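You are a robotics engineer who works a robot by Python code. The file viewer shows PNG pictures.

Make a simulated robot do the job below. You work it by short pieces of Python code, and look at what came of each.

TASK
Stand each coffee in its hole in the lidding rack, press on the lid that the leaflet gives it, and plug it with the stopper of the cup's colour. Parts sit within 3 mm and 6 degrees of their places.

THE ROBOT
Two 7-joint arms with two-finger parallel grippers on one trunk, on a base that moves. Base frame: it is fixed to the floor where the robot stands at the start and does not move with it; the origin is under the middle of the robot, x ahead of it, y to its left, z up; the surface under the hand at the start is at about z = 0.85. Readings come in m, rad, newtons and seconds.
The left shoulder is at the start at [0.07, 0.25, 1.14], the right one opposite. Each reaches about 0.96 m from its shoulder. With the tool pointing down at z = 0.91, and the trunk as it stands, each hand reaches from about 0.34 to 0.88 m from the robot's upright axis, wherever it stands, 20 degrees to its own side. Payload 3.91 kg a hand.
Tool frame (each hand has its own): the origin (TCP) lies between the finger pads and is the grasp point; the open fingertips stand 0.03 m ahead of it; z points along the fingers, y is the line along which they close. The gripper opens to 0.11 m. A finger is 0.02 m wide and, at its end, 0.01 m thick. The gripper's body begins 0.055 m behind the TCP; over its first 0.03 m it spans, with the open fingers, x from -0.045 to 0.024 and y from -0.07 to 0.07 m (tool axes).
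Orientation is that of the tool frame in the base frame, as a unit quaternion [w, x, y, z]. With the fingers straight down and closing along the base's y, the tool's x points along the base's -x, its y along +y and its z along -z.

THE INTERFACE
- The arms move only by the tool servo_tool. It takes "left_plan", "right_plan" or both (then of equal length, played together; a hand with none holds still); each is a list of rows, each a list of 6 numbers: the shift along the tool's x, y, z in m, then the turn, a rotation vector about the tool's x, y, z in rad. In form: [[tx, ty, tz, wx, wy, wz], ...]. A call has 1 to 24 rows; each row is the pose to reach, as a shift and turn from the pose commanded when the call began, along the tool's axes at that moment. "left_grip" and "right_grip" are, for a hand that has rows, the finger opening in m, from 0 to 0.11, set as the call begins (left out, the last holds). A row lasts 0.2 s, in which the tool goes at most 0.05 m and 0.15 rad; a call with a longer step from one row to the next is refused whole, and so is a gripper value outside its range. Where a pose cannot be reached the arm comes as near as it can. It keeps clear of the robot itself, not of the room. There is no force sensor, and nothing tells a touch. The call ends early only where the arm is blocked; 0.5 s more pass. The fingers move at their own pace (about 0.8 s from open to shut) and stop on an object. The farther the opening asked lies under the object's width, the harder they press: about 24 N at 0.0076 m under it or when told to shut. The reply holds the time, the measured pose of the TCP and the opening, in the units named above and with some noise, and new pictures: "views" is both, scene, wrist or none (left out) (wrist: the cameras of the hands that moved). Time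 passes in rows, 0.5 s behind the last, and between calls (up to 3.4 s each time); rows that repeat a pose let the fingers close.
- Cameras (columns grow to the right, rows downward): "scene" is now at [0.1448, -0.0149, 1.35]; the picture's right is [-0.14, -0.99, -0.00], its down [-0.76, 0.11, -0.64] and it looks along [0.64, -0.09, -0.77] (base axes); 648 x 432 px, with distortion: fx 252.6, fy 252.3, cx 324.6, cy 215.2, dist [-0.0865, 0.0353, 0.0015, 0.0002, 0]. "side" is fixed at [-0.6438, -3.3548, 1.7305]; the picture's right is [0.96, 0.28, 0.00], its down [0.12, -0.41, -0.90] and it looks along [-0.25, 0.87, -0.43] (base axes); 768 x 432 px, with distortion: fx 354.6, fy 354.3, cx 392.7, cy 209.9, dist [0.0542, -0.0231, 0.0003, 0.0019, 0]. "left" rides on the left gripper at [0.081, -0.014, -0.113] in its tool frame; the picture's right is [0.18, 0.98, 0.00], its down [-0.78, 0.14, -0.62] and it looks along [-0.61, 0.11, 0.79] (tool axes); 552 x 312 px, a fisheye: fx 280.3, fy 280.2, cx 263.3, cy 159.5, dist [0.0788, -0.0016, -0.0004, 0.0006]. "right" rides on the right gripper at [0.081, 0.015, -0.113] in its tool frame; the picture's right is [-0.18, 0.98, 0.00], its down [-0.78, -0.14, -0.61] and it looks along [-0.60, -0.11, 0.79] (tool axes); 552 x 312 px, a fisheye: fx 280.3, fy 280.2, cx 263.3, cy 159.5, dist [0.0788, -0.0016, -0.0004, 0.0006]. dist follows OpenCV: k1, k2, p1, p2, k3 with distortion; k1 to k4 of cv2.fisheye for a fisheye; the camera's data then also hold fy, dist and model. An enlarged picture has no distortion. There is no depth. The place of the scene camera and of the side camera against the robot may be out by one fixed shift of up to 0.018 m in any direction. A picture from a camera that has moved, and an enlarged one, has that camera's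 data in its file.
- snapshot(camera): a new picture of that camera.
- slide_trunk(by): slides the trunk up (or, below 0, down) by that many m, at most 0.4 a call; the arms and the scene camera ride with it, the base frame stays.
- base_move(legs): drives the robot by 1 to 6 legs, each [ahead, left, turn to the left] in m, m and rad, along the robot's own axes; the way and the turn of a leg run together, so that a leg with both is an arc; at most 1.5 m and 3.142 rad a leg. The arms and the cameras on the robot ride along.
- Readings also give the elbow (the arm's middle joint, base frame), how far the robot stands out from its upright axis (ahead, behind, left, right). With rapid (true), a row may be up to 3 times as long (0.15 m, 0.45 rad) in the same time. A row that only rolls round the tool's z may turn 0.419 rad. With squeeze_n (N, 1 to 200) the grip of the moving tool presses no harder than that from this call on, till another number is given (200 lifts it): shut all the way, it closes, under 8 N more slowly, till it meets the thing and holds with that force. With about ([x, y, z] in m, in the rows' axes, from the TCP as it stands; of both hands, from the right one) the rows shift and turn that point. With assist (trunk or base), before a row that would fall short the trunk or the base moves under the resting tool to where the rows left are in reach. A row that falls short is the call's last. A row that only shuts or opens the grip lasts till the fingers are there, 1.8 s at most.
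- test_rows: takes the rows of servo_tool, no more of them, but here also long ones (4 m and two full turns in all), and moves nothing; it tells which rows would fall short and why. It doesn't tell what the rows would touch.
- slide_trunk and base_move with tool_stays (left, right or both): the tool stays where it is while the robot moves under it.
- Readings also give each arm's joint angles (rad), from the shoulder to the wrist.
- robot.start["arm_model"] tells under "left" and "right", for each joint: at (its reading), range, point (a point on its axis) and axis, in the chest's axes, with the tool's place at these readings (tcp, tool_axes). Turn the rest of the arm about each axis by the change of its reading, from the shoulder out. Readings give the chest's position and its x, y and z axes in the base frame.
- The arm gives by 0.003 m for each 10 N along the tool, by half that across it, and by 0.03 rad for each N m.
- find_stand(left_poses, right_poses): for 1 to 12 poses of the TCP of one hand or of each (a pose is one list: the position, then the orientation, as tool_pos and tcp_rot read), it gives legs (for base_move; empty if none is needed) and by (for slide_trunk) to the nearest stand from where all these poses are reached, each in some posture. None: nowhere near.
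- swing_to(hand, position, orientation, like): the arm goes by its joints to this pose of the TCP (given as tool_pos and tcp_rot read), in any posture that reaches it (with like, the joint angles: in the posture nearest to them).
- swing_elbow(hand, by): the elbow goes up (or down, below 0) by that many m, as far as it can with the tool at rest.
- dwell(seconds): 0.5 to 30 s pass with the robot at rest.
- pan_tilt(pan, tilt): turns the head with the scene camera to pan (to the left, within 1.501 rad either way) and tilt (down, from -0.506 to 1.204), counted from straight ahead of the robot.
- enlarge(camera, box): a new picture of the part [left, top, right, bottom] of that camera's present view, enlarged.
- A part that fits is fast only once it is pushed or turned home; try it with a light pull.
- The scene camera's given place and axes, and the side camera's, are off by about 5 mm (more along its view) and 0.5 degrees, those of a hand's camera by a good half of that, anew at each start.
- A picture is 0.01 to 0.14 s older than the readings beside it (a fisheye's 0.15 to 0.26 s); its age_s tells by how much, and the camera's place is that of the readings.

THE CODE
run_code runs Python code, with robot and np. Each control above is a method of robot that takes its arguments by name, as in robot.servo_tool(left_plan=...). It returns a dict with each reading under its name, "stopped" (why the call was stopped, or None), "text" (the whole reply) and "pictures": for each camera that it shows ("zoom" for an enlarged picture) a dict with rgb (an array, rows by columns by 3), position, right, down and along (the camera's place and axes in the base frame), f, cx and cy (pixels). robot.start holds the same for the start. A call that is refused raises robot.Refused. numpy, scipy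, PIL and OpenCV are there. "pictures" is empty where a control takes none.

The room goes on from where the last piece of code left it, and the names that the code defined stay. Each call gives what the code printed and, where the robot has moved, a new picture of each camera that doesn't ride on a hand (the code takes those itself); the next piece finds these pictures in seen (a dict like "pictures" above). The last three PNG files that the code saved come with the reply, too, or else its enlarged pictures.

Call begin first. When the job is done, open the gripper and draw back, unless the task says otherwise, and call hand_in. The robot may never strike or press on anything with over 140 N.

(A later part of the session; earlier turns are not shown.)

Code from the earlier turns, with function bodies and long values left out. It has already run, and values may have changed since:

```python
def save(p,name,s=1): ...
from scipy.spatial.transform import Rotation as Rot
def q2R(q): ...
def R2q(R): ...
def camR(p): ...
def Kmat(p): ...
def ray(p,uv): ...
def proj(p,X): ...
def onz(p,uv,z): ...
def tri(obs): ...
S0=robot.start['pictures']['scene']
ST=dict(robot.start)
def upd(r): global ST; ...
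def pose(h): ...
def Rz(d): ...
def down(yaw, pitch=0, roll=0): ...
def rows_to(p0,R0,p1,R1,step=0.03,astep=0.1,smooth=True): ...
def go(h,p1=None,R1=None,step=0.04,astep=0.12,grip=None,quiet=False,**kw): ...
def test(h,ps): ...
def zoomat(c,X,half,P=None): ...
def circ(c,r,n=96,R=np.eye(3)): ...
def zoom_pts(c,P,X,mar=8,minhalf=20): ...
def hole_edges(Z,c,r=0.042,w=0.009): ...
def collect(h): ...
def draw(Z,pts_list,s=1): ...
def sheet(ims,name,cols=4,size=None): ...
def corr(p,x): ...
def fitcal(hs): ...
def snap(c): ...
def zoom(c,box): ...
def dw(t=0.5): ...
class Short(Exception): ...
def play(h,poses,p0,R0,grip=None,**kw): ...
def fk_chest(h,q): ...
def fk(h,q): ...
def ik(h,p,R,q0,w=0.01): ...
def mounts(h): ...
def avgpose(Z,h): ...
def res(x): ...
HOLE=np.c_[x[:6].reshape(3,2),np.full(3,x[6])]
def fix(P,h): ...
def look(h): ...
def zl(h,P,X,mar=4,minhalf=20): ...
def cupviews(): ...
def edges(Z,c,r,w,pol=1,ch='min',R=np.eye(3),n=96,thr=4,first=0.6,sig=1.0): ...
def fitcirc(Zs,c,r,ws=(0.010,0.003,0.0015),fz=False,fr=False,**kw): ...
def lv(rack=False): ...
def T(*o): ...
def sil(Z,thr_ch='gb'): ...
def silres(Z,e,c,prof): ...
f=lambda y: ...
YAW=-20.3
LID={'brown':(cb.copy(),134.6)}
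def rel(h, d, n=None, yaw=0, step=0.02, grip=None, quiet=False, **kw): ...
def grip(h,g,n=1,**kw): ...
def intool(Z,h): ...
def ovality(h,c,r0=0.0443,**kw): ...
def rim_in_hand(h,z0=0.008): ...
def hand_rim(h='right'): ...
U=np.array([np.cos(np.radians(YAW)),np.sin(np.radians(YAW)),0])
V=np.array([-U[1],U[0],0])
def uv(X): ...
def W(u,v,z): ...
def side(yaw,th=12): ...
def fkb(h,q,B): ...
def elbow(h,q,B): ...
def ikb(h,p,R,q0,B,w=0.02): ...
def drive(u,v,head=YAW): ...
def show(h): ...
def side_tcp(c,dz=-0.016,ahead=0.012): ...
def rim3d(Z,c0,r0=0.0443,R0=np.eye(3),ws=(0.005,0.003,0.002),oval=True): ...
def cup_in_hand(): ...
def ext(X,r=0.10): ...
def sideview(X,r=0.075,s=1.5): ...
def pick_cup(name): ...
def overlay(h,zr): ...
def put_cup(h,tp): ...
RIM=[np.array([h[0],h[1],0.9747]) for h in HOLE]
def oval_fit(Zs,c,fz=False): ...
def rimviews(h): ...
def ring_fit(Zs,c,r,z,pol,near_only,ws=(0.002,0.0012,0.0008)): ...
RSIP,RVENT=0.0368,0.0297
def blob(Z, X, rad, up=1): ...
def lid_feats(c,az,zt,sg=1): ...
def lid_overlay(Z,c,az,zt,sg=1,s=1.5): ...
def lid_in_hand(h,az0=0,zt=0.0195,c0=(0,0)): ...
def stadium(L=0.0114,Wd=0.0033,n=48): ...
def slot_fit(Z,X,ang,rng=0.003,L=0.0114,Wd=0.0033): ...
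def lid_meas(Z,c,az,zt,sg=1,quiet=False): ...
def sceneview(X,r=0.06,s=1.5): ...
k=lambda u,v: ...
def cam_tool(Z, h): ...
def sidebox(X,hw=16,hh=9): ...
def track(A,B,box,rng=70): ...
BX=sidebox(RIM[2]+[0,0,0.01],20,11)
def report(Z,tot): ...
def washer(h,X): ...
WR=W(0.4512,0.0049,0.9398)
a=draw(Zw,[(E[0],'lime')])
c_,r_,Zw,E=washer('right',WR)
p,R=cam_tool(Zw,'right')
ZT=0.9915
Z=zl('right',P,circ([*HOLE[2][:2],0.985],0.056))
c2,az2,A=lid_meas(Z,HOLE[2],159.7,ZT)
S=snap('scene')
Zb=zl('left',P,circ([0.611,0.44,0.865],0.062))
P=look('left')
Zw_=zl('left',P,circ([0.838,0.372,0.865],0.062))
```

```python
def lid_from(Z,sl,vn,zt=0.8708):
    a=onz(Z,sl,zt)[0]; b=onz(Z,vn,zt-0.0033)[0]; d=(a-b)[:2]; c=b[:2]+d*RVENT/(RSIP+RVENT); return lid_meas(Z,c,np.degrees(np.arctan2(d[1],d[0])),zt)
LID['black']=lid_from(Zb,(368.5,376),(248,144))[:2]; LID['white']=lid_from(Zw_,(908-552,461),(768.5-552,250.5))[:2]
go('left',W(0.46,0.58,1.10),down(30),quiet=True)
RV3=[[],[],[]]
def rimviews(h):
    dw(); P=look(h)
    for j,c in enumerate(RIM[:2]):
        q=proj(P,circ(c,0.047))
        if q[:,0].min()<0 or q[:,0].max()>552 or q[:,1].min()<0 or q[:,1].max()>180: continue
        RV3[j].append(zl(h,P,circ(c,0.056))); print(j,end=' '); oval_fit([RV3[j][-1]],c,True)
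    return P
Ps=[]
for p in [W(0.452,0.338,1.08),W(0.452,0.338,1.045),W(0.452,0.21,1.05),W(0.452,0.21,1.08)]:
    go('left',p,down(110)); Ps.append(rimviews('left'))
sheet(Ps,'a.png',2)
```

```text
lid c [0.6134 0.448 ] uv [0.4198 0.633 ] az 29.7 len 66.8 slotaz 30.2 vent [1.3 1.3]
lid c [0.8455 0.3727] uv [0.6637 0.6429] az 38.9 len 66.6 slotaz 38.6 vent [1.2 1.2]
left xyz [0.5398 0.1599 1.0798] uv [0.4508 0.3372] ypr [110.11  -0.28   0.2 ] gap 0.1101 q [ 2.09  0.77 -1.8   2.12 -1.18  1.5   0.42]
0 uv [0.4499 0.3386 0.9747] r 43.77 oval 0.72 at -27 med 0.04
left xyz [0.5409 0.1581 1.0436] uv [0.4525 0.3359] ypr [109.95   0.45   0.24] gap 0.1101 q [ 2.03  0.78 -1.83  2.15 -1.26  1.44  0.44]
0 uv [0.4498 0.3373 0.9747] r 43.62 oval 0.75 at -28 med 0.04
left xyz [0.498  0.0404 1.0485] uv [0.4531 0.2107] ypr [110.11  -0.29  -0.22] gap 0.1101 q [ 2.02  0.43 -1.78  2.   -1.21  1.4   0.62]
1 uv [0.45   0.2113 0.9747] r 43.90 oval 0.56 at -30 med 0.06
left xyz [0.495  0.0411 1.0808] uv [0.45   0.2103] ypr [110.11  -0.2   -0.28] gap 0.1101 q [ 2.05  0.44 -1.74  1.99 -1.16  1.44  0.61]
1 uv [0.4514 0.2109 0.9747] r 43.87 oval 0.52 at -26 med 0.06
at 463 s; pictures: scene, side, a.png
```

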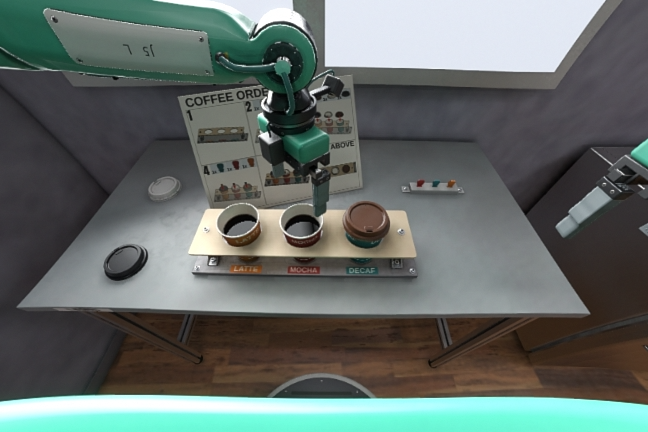

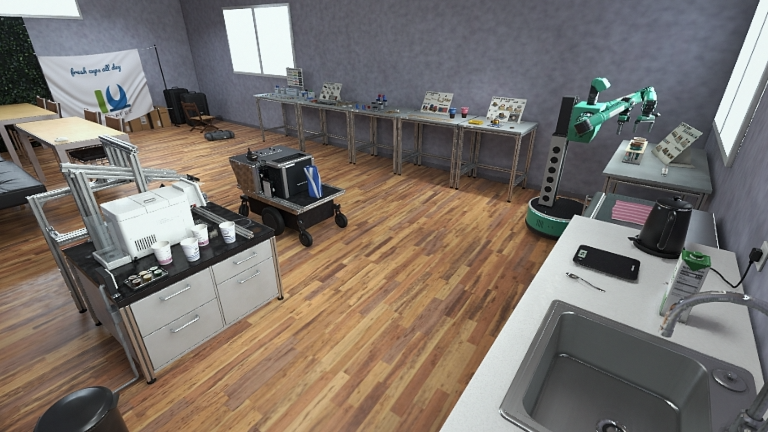

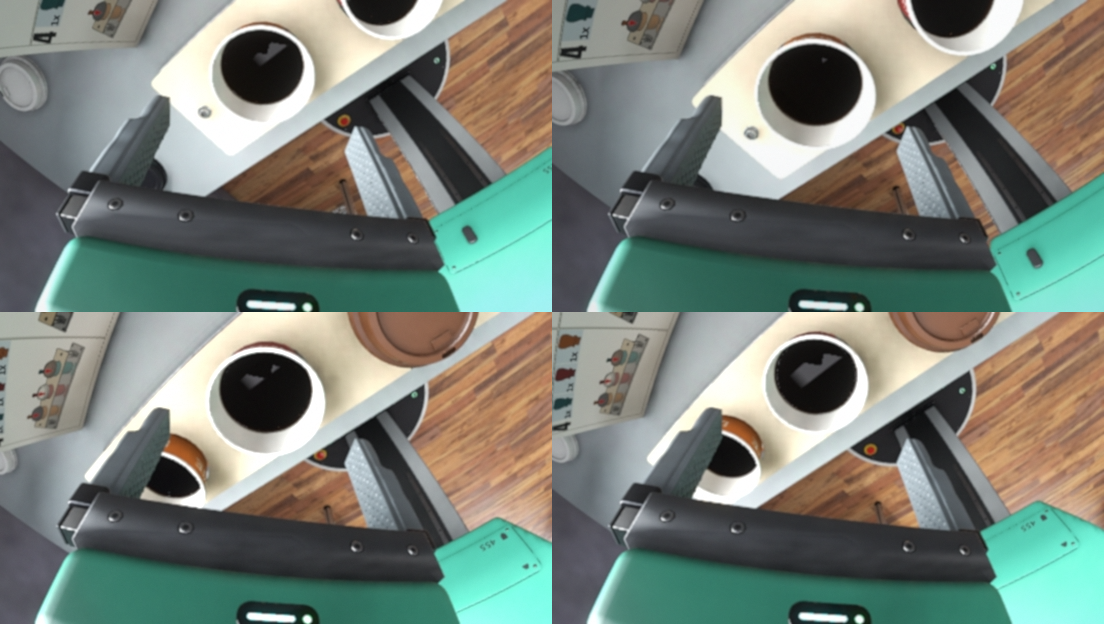

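```python
def pick_lid(h,name,yaw):
    c,az=LID[name]; RG=down(yaw)
    go(h,[*c,0.96],RG,grip=0.104); dw()
    P=look(h); Z=zl(h,P,circ([*c,0.865],0.054)); c2,az2,A=lid_meas(Z,c,az,0.8708)
    c=(c+c2)/2
    go(h,[*c,0.905],RG,step=0.02); dw()
    go(h,[*c,0.8900],RG,step=0.005); dw()
    a,ch,azh=lid_in_hand(h,az0=180-(az2-yaw))
    return a,ch,azh
go('left',W(0.45,0.36,1.10),down(70),quiet=True)
go('left',W(0.48,0.64,1.06),down(0),quiet=True)
a,ch,azh=pick_lid('left','white',-10.8)
a.save('a.png'); sceneview([*LID['white'][0],0.88],0.08,1.5).save('b.png')
```

```text
left xyz [0.8449 0.3723 0.9604] uv [0.6633 0.6423] ypr [-10.78  -0.19   0.48] gap 0.104 q [ 1.71  0.97 -1.77  1.31 -1.48  1.5  -2.65]
lid c [0.8446 0.3735] uv [0.6626 0.6433] az 39.0 len 66.5 slotaz 39.0 vent [1.4 1.3]
left xyz [0.845  0.3735 0.9057] uv [0.6629 0.6435] ypr [-10.67  -0.24  -0.09] gap 0.104 q [ 1.62  0.97 -1.78  1.31 -1.5   1.41 -2.65]
left xyz [0.8455 0.3724 0.8914] uv [0.6638 0.6426] ypr [-11.25   0.34  -0.03] gap 0.104 q [ 1.6   0.96 -1.78  1.29 -1.5   1.4  -2.66]
lid c [-0.0004  0.0003] uv [-0.0005  0.0001] az 129.9 len 66.4 slotaz 129.9 vent [1.3 1.2]
at 475 s; pictures: scene, side, a.png, b.png
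```

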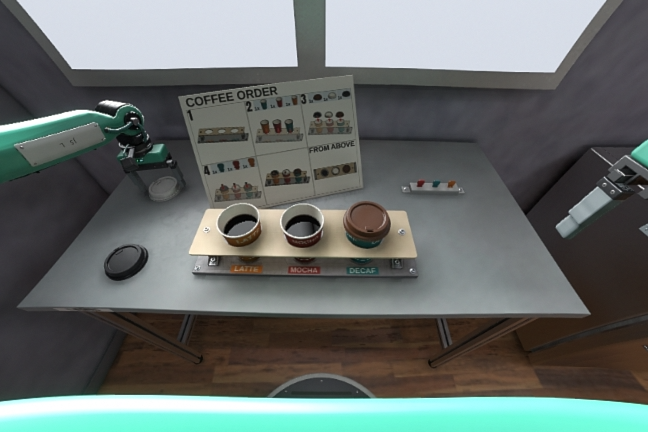

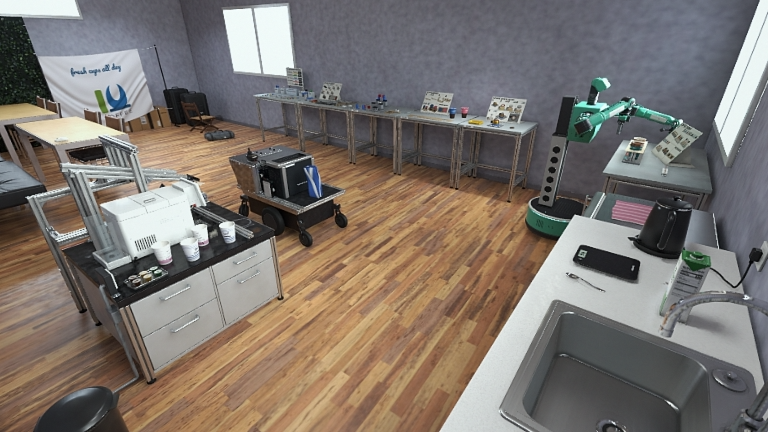

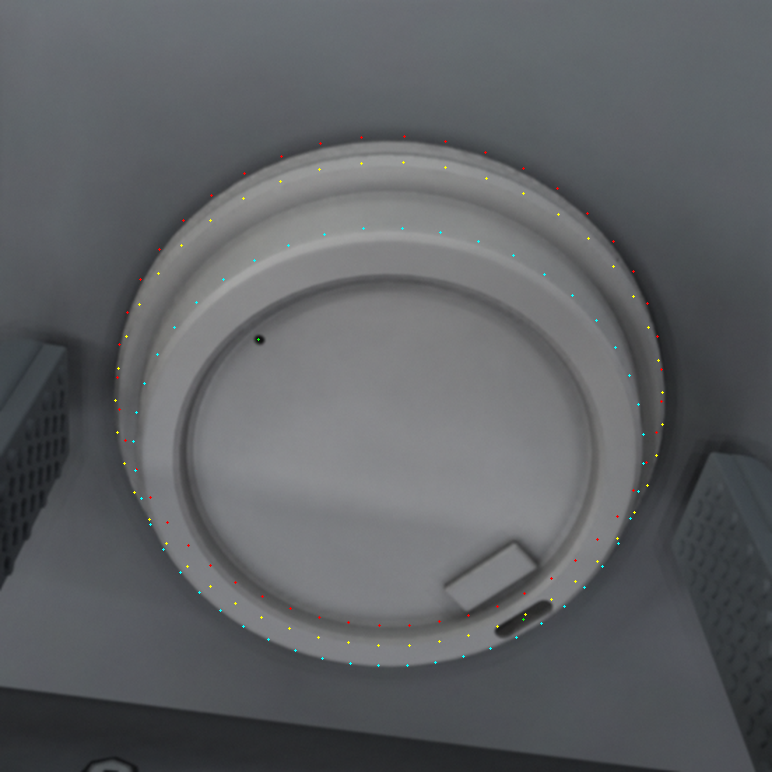

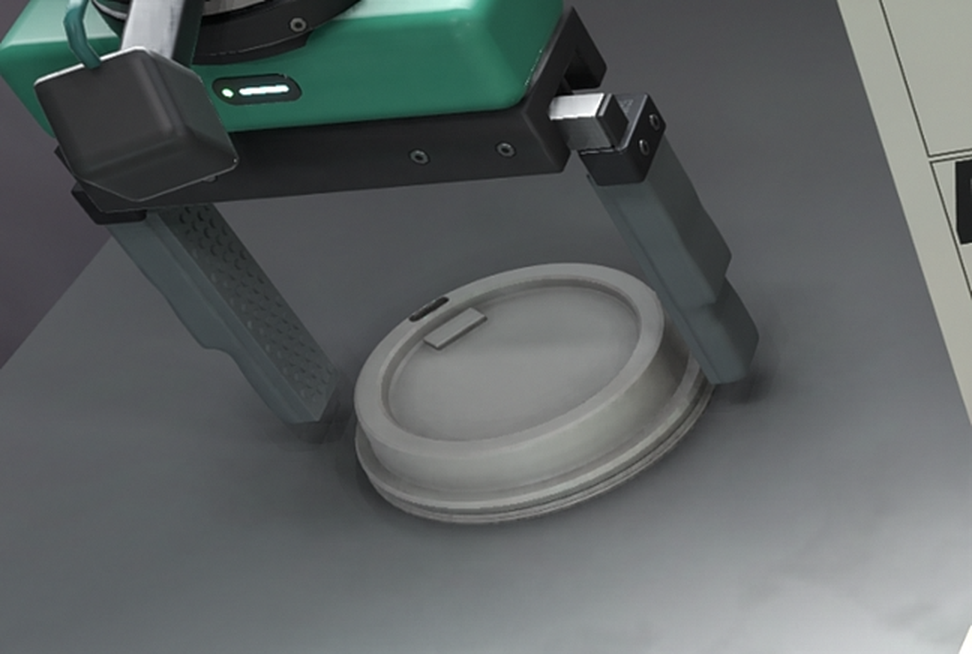

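```python
grip('left',0.086,n=2); grip('left',0.0775,n=3); dw()
a,ch,azh=lid_in_hand('left',az0=azh)
rel('left',[0,0,0.03],step=0.01); dw()
b,_,_=lid_in_hand('left',az0=azh)
go('left',W(0.56,0.65,1.02),down(-5),quiet=True)
go('left',W(0.45,0.56,1.07),down(30),quiet=True)
PY=159.7-(180-azh); print(PY); RP=down(PY)
tp=W(0.4516,0.2103,0)-RP@[ch[0],ch[1],0]
go('left',tp+[0,0,1.065],RP); dw()
go('left',tp+[0,0,1.023],RP,step=0.01); dw()
c_,_,_=lid_in_hand('left',az0=azh)
sheet([b,c_],'c.png',2); sideview(RIM[1],0.06,2).save('a.png'); sceneview(RIM[1],0.06,2).save('b.png')
```

```text
left xyz [0.846  0.3731 0.8903] uv [0.664  0.6434] ypr [-11.25   0.34  -0.03] gap 0.0859 q [ 1.59  0.96 -1.78  1.29 -1.5   1.4  -2.66]
left xyz [0.846  0.373  0.8904] uv [0.664  0.6433] ypr [-11.25   0.46  -0.04] gap 0.0802 q [ 1.59  0.96 -1.78  1.29 -1.5   1.4  -2.67]
lid c [-0.0012  0.0004] uv [-0.0013 -0.    ] az 129.9 len 66.9 slotaz 129.5 vent [1.3 1.2]
left xyz [0.8455 0.3739 0.9193] uv [0.6633 0.644 ] ypr [-11.25   0.46  -0.04] gap 0.0802 q [ 1.63  0.96 -1.76  1.3  -1.5   1.45 -2.66]
lid c [-0.0012  0.0004] uv [-0.0013 -0.    ] az 129.9 len 66.9 slotaz 129.2 vent [1.4 1.3]
109.58563414809254
left xyz [0.496  0.0395 1.0648] uv [0.4515 0.2091] ypr [109.22  -0.09   0.07] gap 0.0802 q [ 2.    0.44 -1.73  2.   -1.2   1.44  0.61]
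left xyz [0.4966 0.0407 1.0217] uv [0.4516 0.2105] ypr [109.54  -0.16  -0.03] gap 0.0802 q [ 1.95  0.43 -1.78  2.02 -1.28  1.39  0.65]
lid c [-0.0012  0.0004] uv [-0.0013 -0.0001] az 129.9 len 66.9 slotaz 129.0 vent [1.2 1.1]
at 491 s; pictures: scene, side, c.png, a.png, b.png
```

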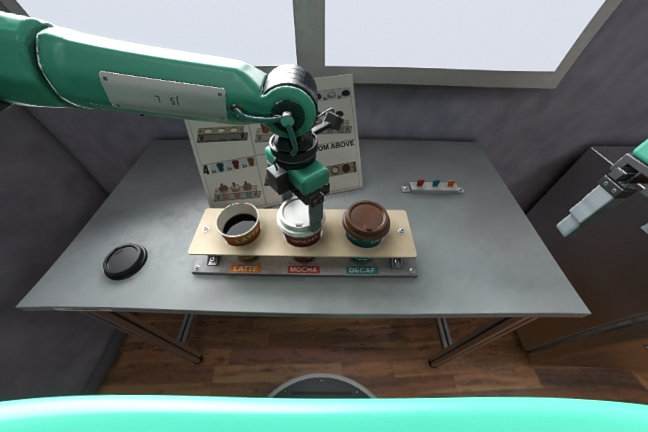

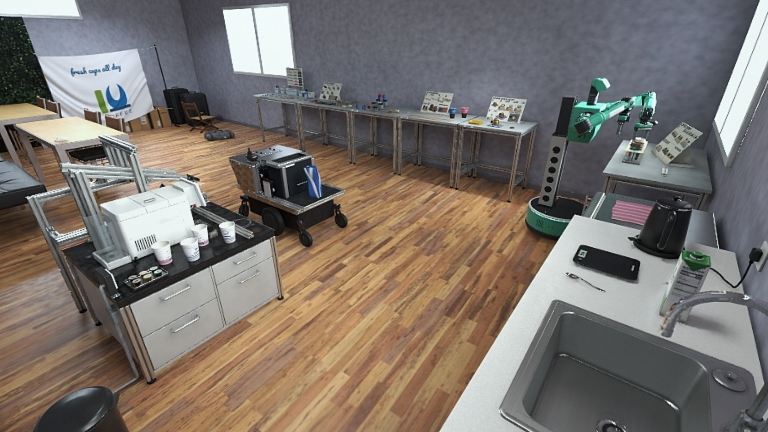

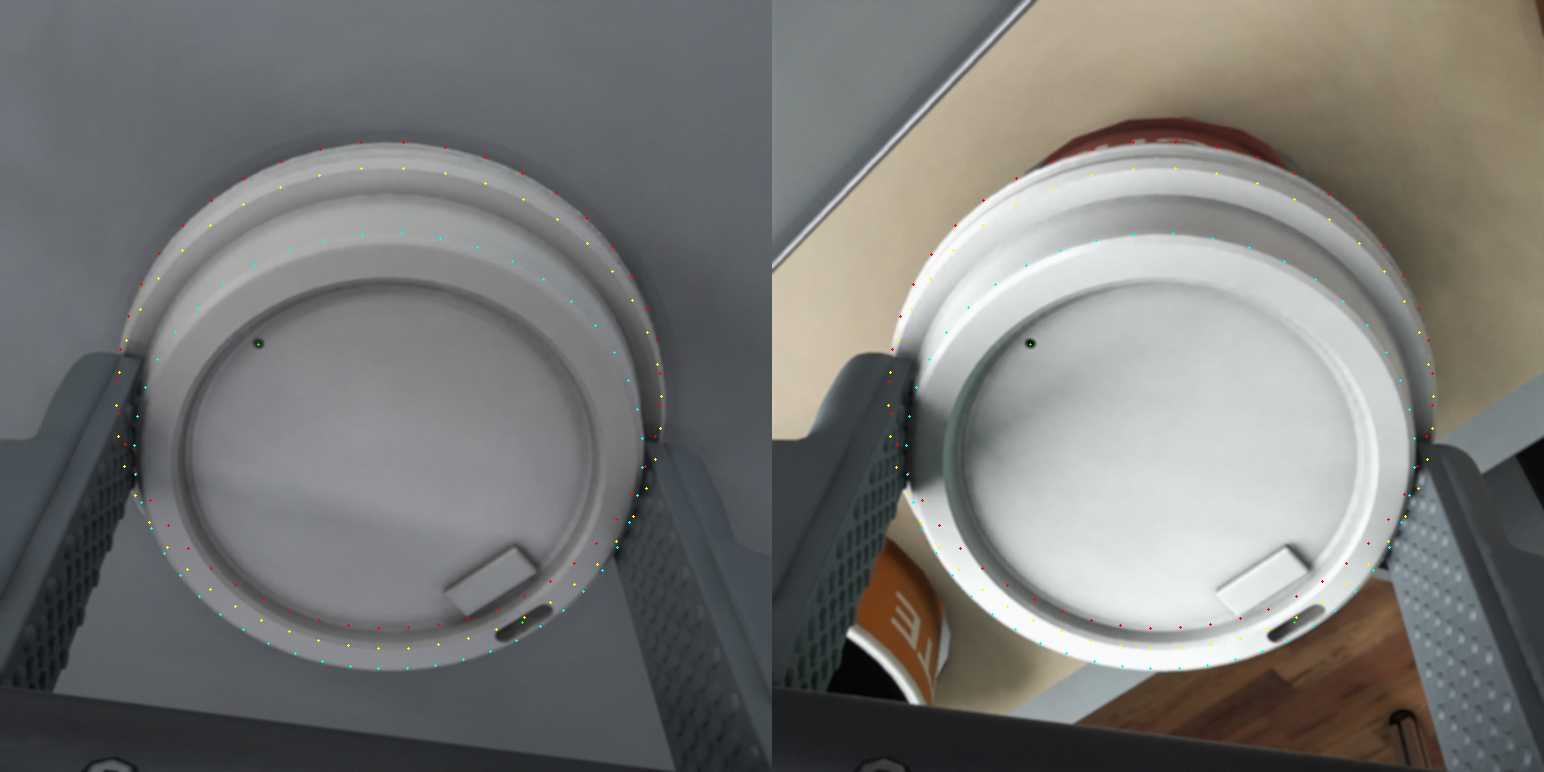

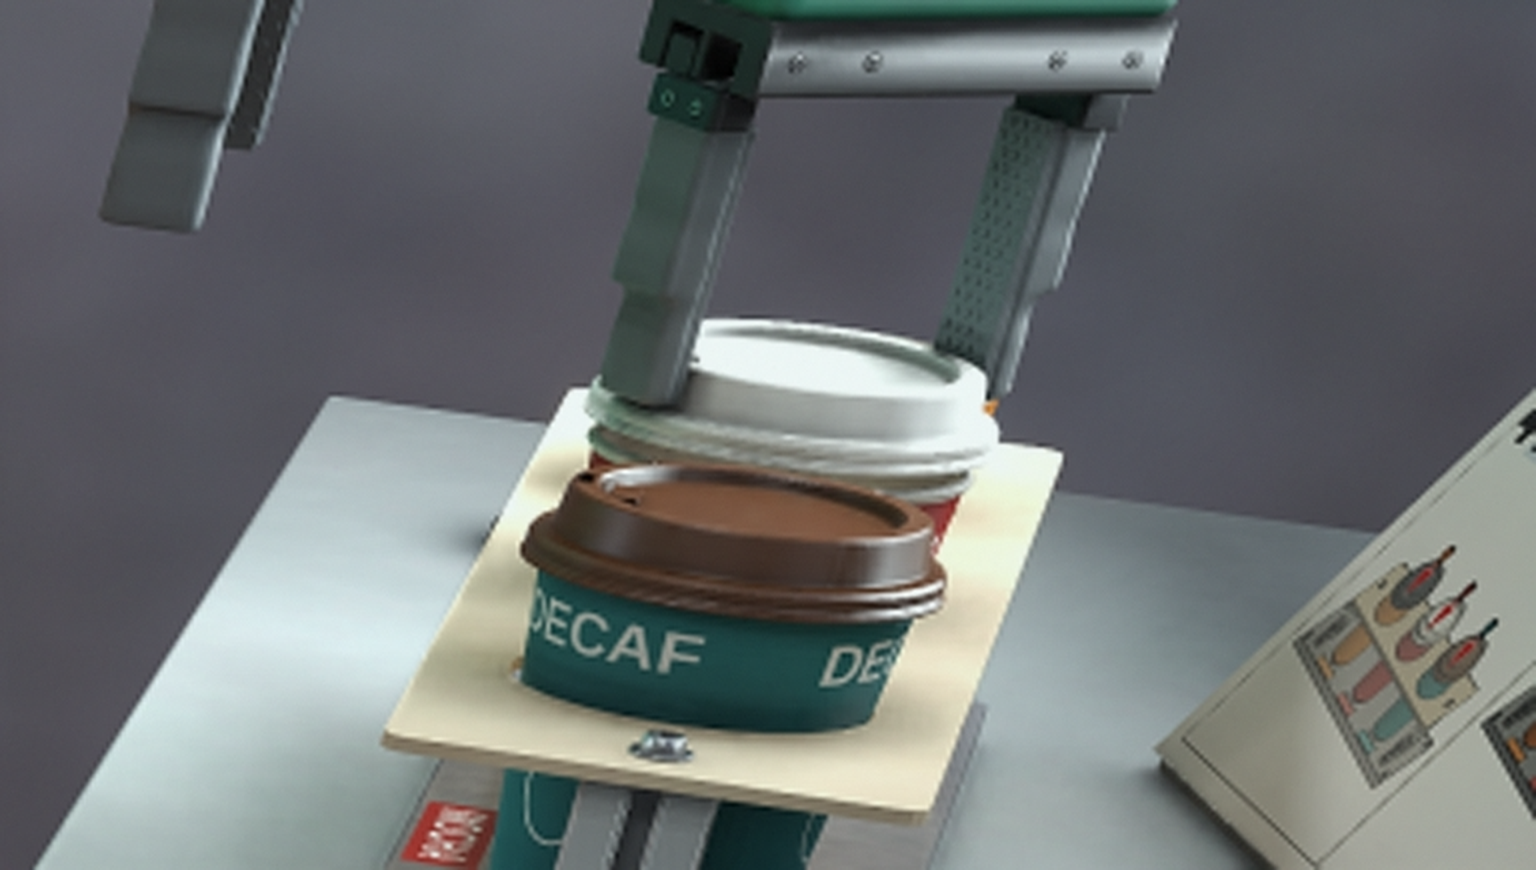

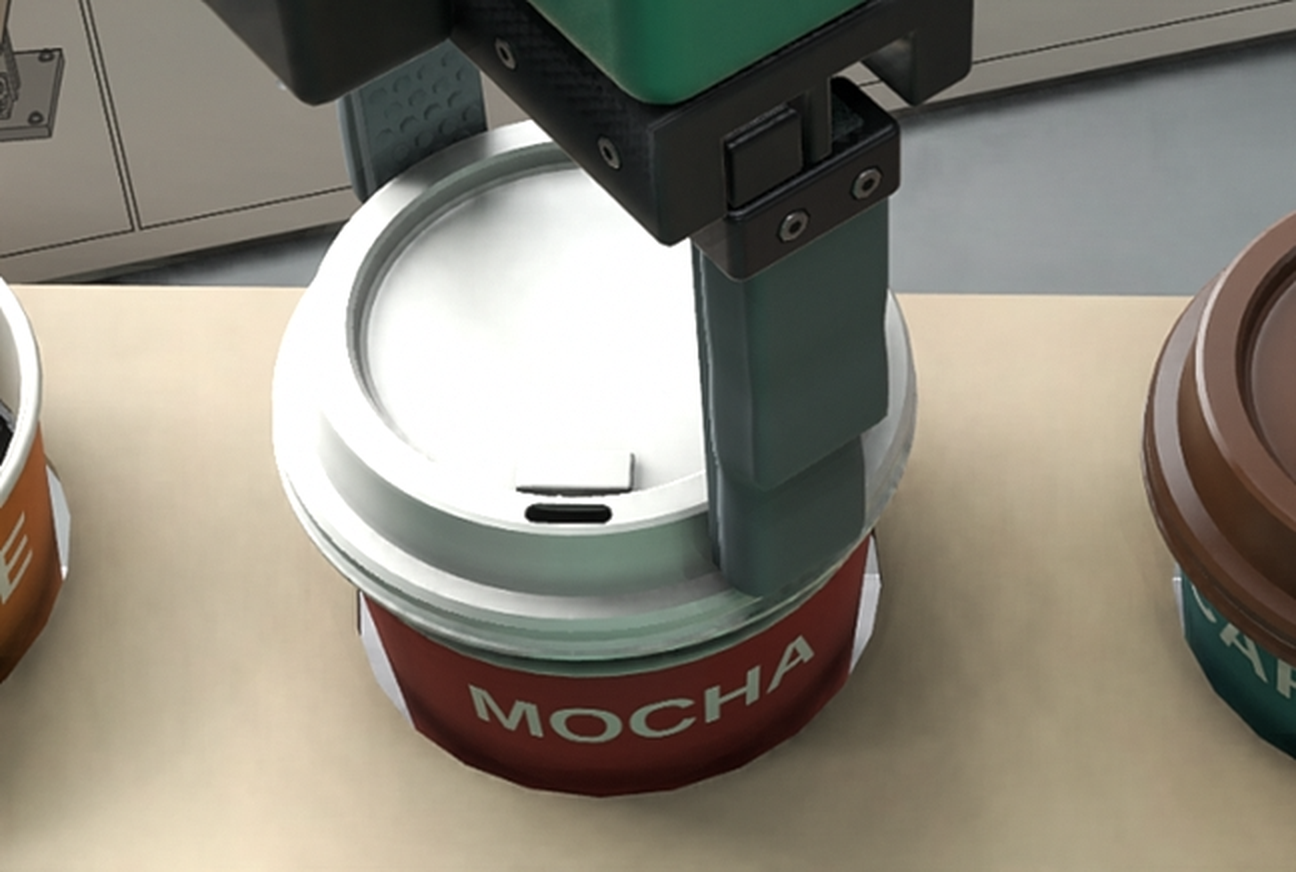

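```python
def scene_fix(verbose=True):
    S=snap('scene'); obs=[]
    for X in (WR,W(0.4512,0.4149,0.9398)):
        Xg=X+0.011*V-0.0035*U
        Z=zoom_pts('scene',S,circ(Xg,0.014),3,minhalf=5)
        c,r,E,m=fitcirc([Z],Xg,0.0073,ws=(0.004,0.002,0.001),fz=True,pol=-1,ch='rb',thr=1.0); obs.append((X,c,Z,E))
        if verbose: print('washer',uv(c),r,m)
    a,b=obs[0],obs[1]; k=np.linalg.norm(a[0]-b[0])/np.linalg.norm(a[1]-b[1]); o=np.array(S['position'])
    o2=(a[0]+b[0])/2+k*(o-(a[1]+b[1])/2)
    if verbose: print('shift',uv(o2-o))
    return S,o2-o,obs
def shifted(Z,d): Q=dict(Z); Q['position']=np.array(Z['position'])+d; return Q
S,dS,obs=scene_fix()
Z=shifted(zoom_pts('scene',S,circ(RIM[1]+0.011*V,0.06),2,minhalf=5),dS)
zt=pose('left')[0][2]-0.0193
A,ang,ol=slot_fit(Z,W(0.4516-RSIP,0.2103,zt),69.7,0.004); print('slot',uv(A),ang)
c,r,E,m=fitcirc([Z],W(0.4516,0.2103,zt-0.0135),0.0466,ws=(0.003,0.002),fz=True,pol=-1,ch='rb',thr=1.0); print('lid',uv(c),r,m)
sheet([draw(Z,[(E[0],'lime'),(proj(Z,ol),'blue'),(proj(Z,circ(HOLE[1],0.0409)),'red'),(proj(Z,circ(W(0.4522,0.2099,0.9747),0.0443)),'yellow')],2)],'a.png')
sheet([draw(o[2],[(o[3][0],'lime')]) for o in obs],'b.png')
```

```text
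washer [[0.4468 0.0158 0.9398]] 0.007325182949963755 0.21165866854063864
washer [[0.45   0.42   0.9398]] 0.007243181045523135 0.13943366466656182
shift [[-0.0015 -0.0087  0.0058]]
slot [[0.4145 0.2098 1.0027]] 69.34582413810435
lid [[0.4471 0.2093 0.9892]] 0.04673530609138566 0.3185749103020302
at 491 s; pictures: a.png, b.png
```

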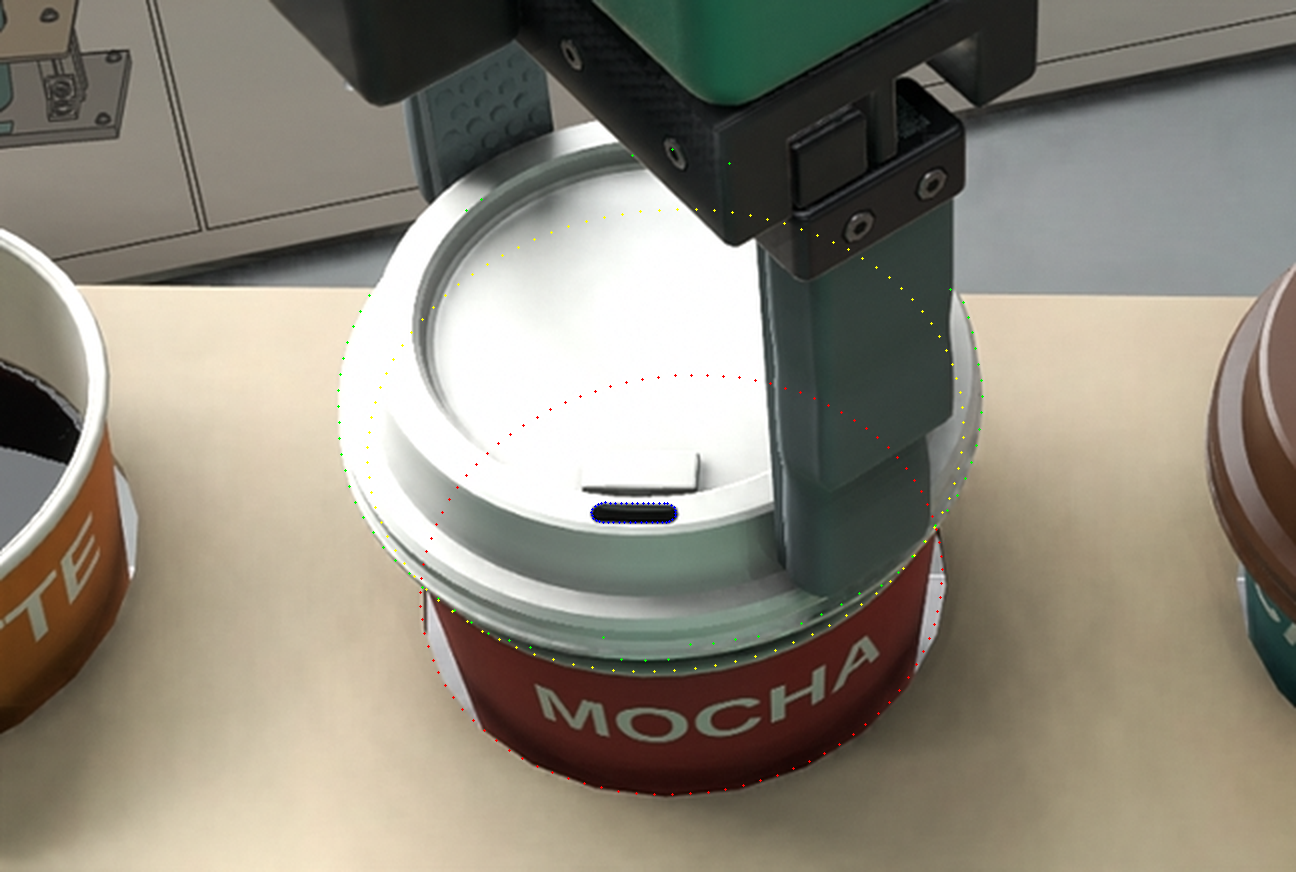

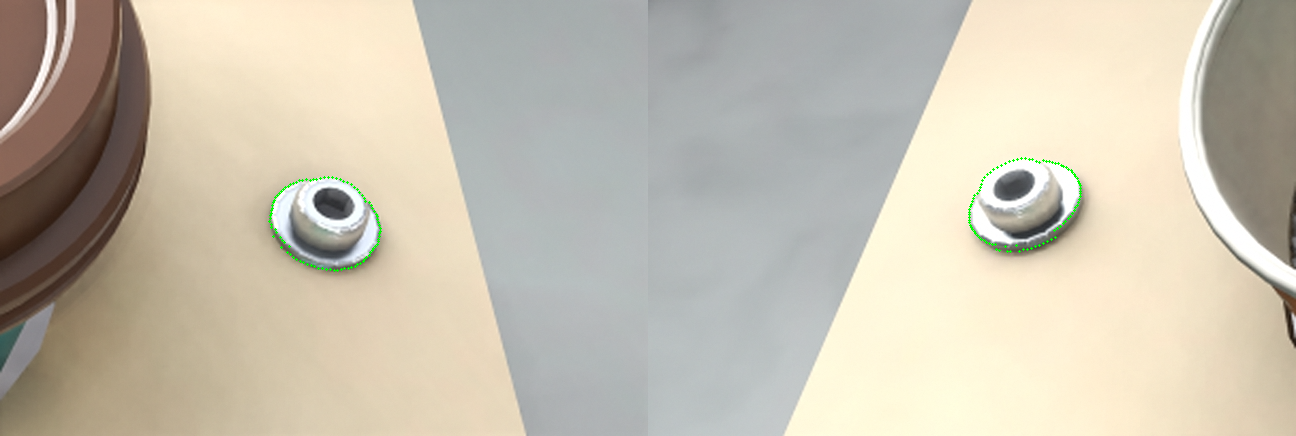

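```python
rel('left',-0.0006*U,step=0.002,quiet=True); dw()
BX=sidebox(RIM[1]+[0,0,0.01],20,11); Z0=zoom('side',BX); save(Z0,'b.png')
pz=proj(Z0,[RIM[1],RIM[1]-[0,0,0.001]]); PXZ=(pz[1]-pz[0])[1]
BXS=None
def scenebox(X,hw=34,hh=30):
    S=snap('scene'); u,v=proj(S,np.array(X)+0.009*V)[0]; u=round(u); v=round(v); return [u-hw,v-hh,u+hw,v+hh]
BXS=scenebox(RIM[1]-[0,0,0.015]); SC=[zoom('scene',BXS)]
ims=[Z0]; tot=0; log=[]
for dz in (0.006,0.003,0.003,0.003,0.003,0.003,0.002,0.002):
    rel('left',[0,0,-dz],step=0.002,quiet=True); dw(); tot+=dz; ims.append(zoom('side',BX)); log.append(tot); print(round(tot*1000),uv(pose('left')[0]),ST['left_finger_gap'])
    if tot>0.0115 and pose('left')[0][2]>1.0145: print('high, stop'); break
SC.append(zoom('scene',BXS))
sheet([ims[2],ims[3],ims[5],ims[-1]],'a.png',2); sheet(SC,'c.png',2)
```

```text
6 [[0.4521 0.211  1.017 ]] 0.0802
9 [[0.452  0.2105 1.013 ]] 0.0802
12 [[0.4518 0.2094 1.0116]] 0.0802
15 [[0.4521 0.2101 1.0099]] 0.0802
18 [[0.4519 0.2101 1.009 ]] 0.0801
21 [[0.4517 0.2102 1.0085]] 0.0801
23 [[0.4518 0.2103 1.0085]] 0.0801
25 [[0.4517 0.2103 1.0084]] 0.0801
at 502 s; pictures: scene, side, b.png, a.png, c.png
```

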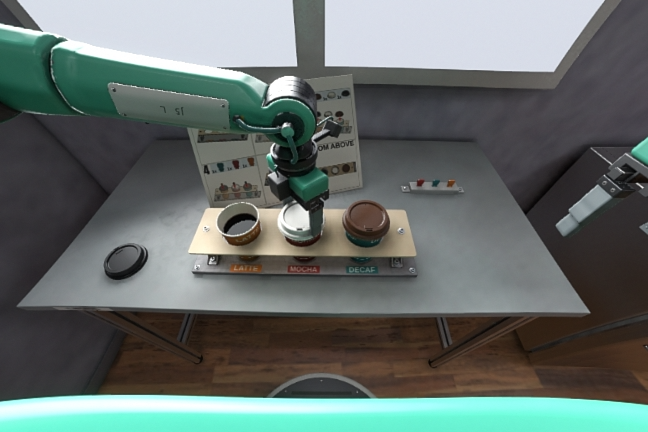

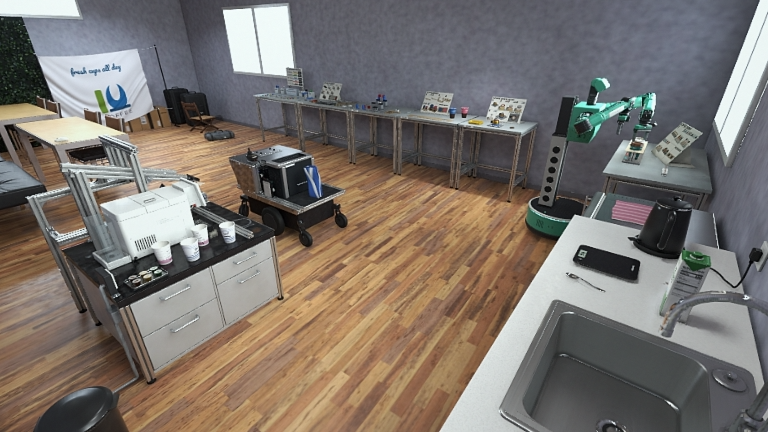

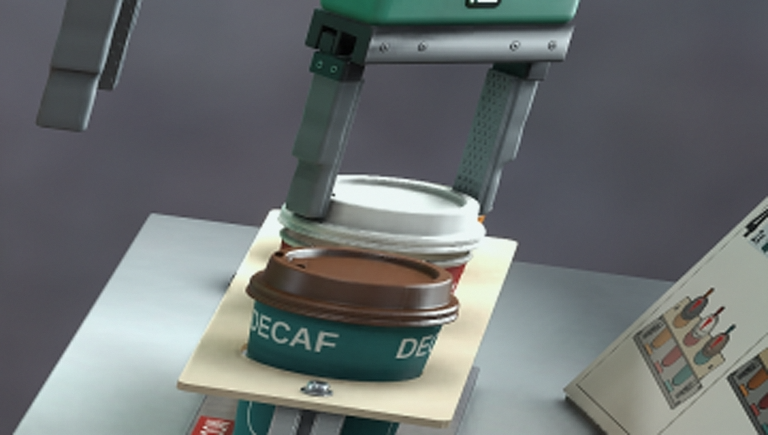

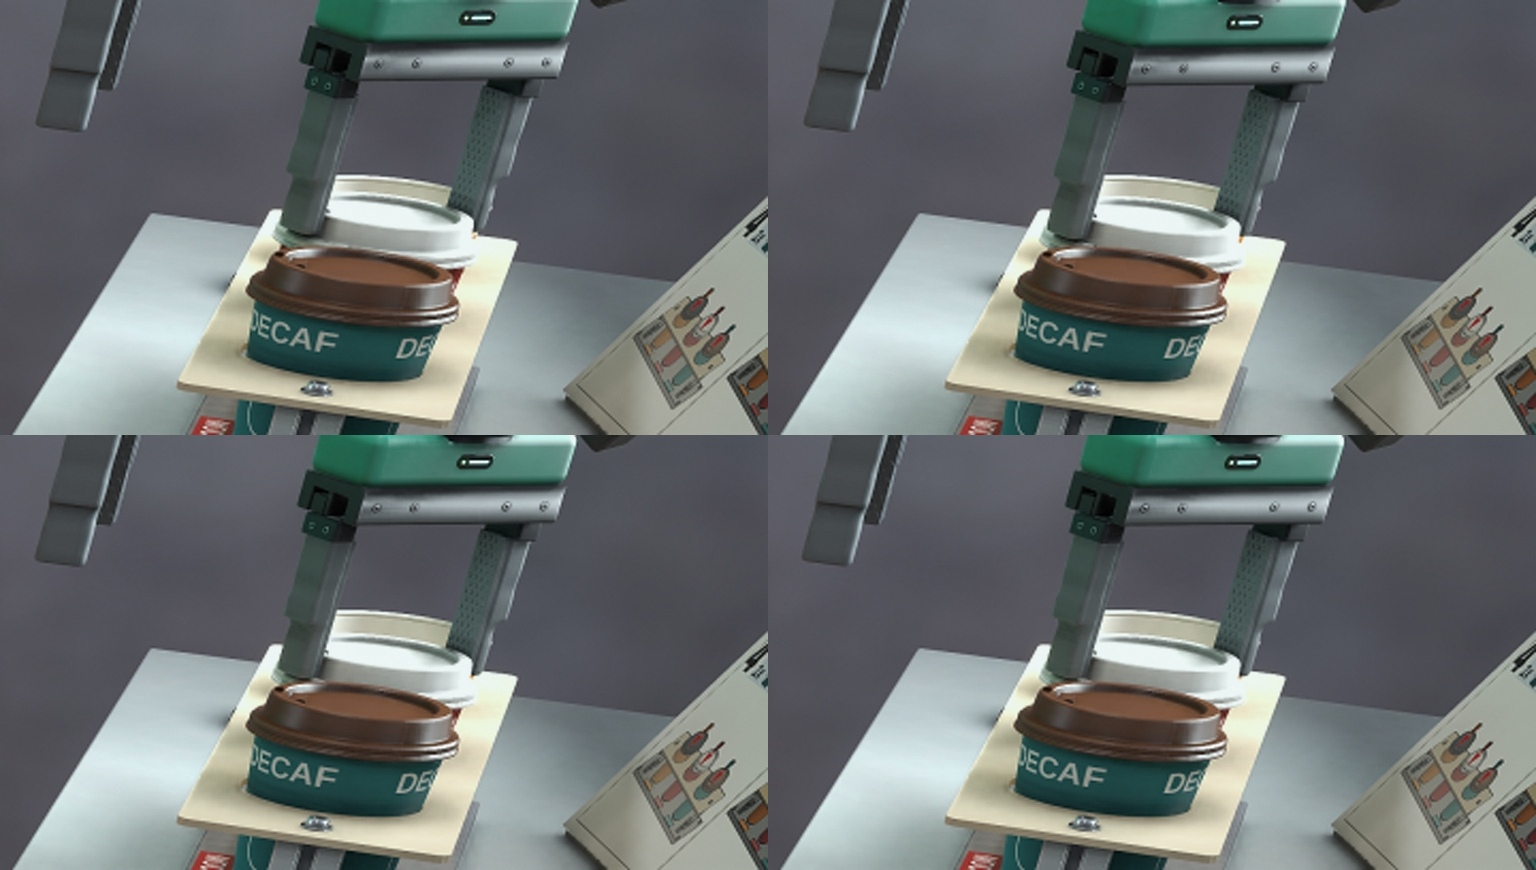

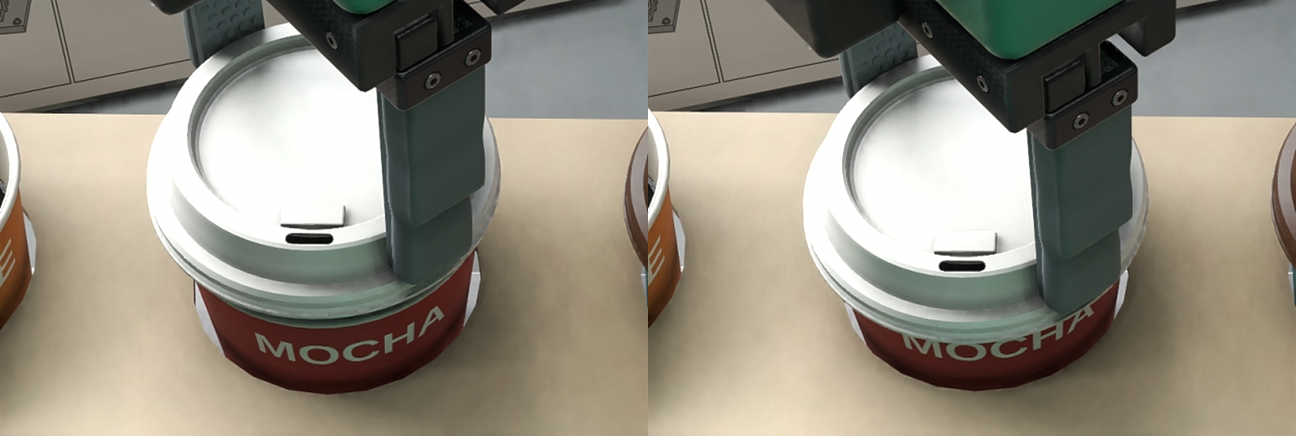

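```python
for Z,t in zip(ims[1:],log): print(round(t*1000),[round(float(track(Z0,Z,b)[0][1]/PXZ),2) for b in [(305,20,560,80),(345,195,440,228)]],end='; ')
print()
rel('left',[0,0,0.0105],step=0.002); dw(); A1=zoom('scene',BXS)
rel('left',[0,0,0.0035],step=0.002); dw(); A2=zoom('scene',BXS); Z2_=zoom('side',BX)
for nm,b in [('slot',(275,225,350,280)),('text',(265,338,420,365)),('latte',(2,230,45,330))]: print(nm,track(A1,A2,b,20))
print([round(float(track(Z0,Z2_,b)[0][1]/PXZ),2) for b in [(305,20,560,80),(345,195,440,228)]])
sheet([draw(A1,[],1.4),draw(A2,[],1.4)],'a.png',2)
```

```text
6 [5.86, 5.91]; 9 [9.13, 9.12]; 12 [11.62, 11.3]; 15 [12.3, 11.88]; 18 [13.97, 11.85]; 21 [14.17, 11.87]; 23 [14.2, 11.88]; 25 [14.24, 11.91]; 
left xyz [0.4967 0.0412 1.008 ] uv [0.4516 0.211 ] ypr [109.38   0.     0.  ] gap 0.0801 q [ 1.92  0.44 -1.79  2.03 -1.31  1.38  0.65]
left xyz [0.497  0.0401 1.0104] uv [0.4522 0.21  ] ypr [109.38  -0.16  -0.03] gap 0.0801 q [ 1.93  0.43 -1.78  2.03 -1.31  1.38  0.65]
slot (array([-0.5627, -6.1165], dtype=float32), 0.9918096661567688)
text (array([-0.6621, -5.6421], dtype=float32), 0.9788145422935486)
latte (array([-0.2845, -0.1347], dtype=float32), 0.9895579218864441)
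[11.59, 9.27]
at 506 s; pictures: scene, side, a.png
```

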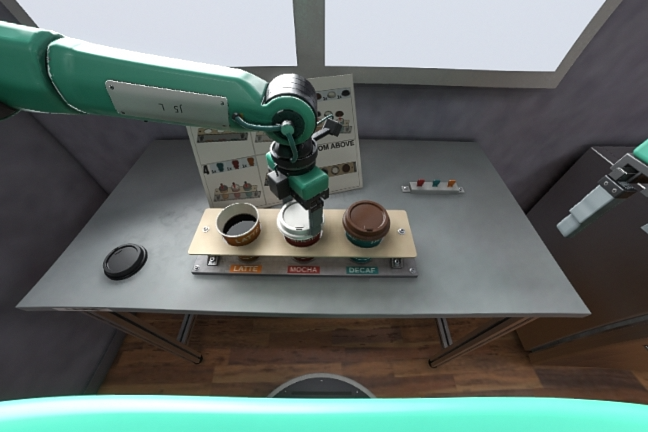

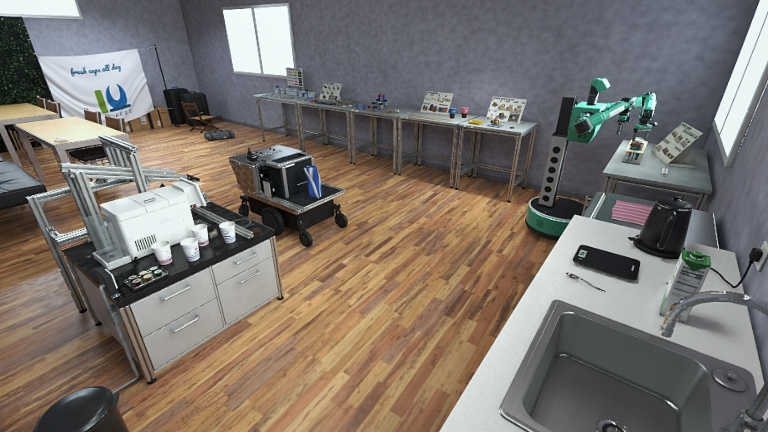

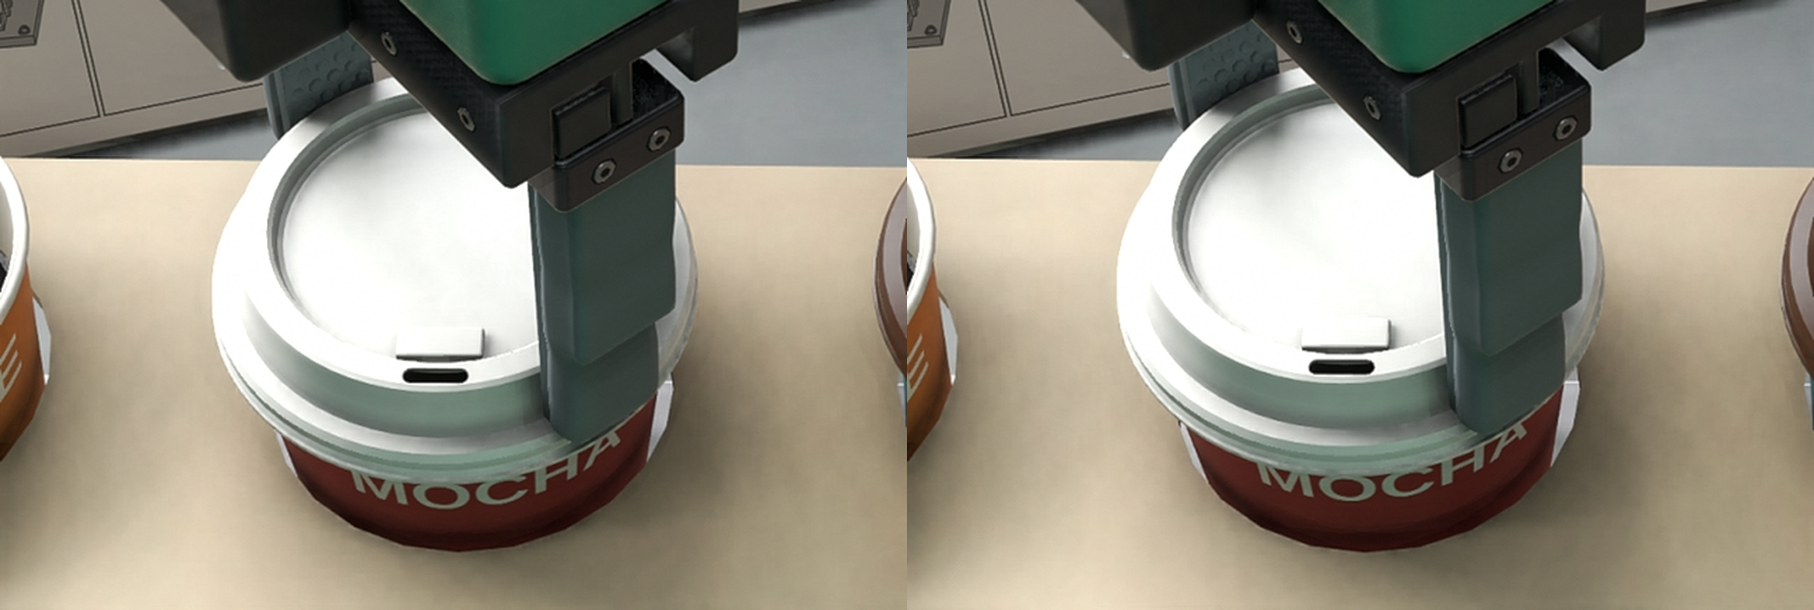

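```python
rel('left',[0,0,-0.0045],step=0.002,quiet=True); dw()
rel('left',[0,0,0.0008],step=0.002,quiet=True)
grip('left',0.086,n=2); grip('left',0.098,n=1)
rel('left',[0,0,0.05],step=0.012); dw()
print([round(float(track(Z0,zoom('side',BX),b)[0][1]/PXZ),2) for b in [(345,195,440,228)]])
P=look('left'); Z=zl('left',P,circ([*HOLE[1][:2],0.985],0.056)); c2,az2,A=lid_meas(Z,HOLE[1],159.7,ZT)
b=lid_overlay(Z,c2,az2,ZT,s=1.4)
go('left',W(0.45,0.36,1.08),down(70),quiet=True)
go('left',W(0.43,0.62,1.05),down(-10),quiet=True)
a,ch,azh=pick_lid('left','black',-20.3)
sheet([b,a],'a.png',2)
```

```text
left xyz [0.4972 0.0415 1.0074] uv [0.4519 0.2114] ypr [110.04  -0.23  -0.12] gap 0.0909 q [ 1.92  0.43 -1.79  2.03 -1.31  1.38  0.66]
left xyz [0.496  0.041  1.0072] uv [0.451  0.2105] ypr [109.95  -0.38  -0.15] gap 0.0978 q [ 1.92  0.43 -1.79  2.03 -1.31  1.38  0.66]
left xyz [0.4973 0.0413 1.0565] uv [0.4521 0.2113] ypr [109.95  -0.38  -0.15] gap 0.0978 q [ 1.99  0.44 -1.74  2.   -1.22  1.44  0.63]
[11.84]
lid c [0.4964 0.0417] uv [0.4511 0.2114] az 161.7 len 66.4 slotaz 162.0 vent [1.2 1.2]
left xyz [0.6144 0.4475 0.9591] uv [0.421  0.6329] ypr [-20.39   0.13   0.09] gap 0.1039 q [ 1.69  1.52 -1.66  2.12 -1.56  1.59 -2.56]
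lid c [0.6127 0.4493] uv [0.4188 0.634 ] az 29.6 len 66.4 slotaz 29.7 vent [1.4 1.3]
left xyz [0.6118 0.4479 0.907 ] uv [0.4184 0.6323] ypr [-20.28   0.13   0.09] gap 0.1039 q [ 1.59  1.52 -1.72  2.12 -1.64  1.46 -2.55]
left xyz [0.6126 0.4491 0.8888] uv [0.4187 0.6337] ypr [-20.28  -0.47  -0.03] gap 0.1039 q [ 1.55  1.52 -1.74  2.11 -1.67  1.41 -2.55]
lid c [-0.0005 -0.0007] uv [-0.0002 -0.0008] az 130.0 len 66.9 slotaz 130.0 vent [1.4 1.4]
at 524 s; pictures: scene, side, a.png
```

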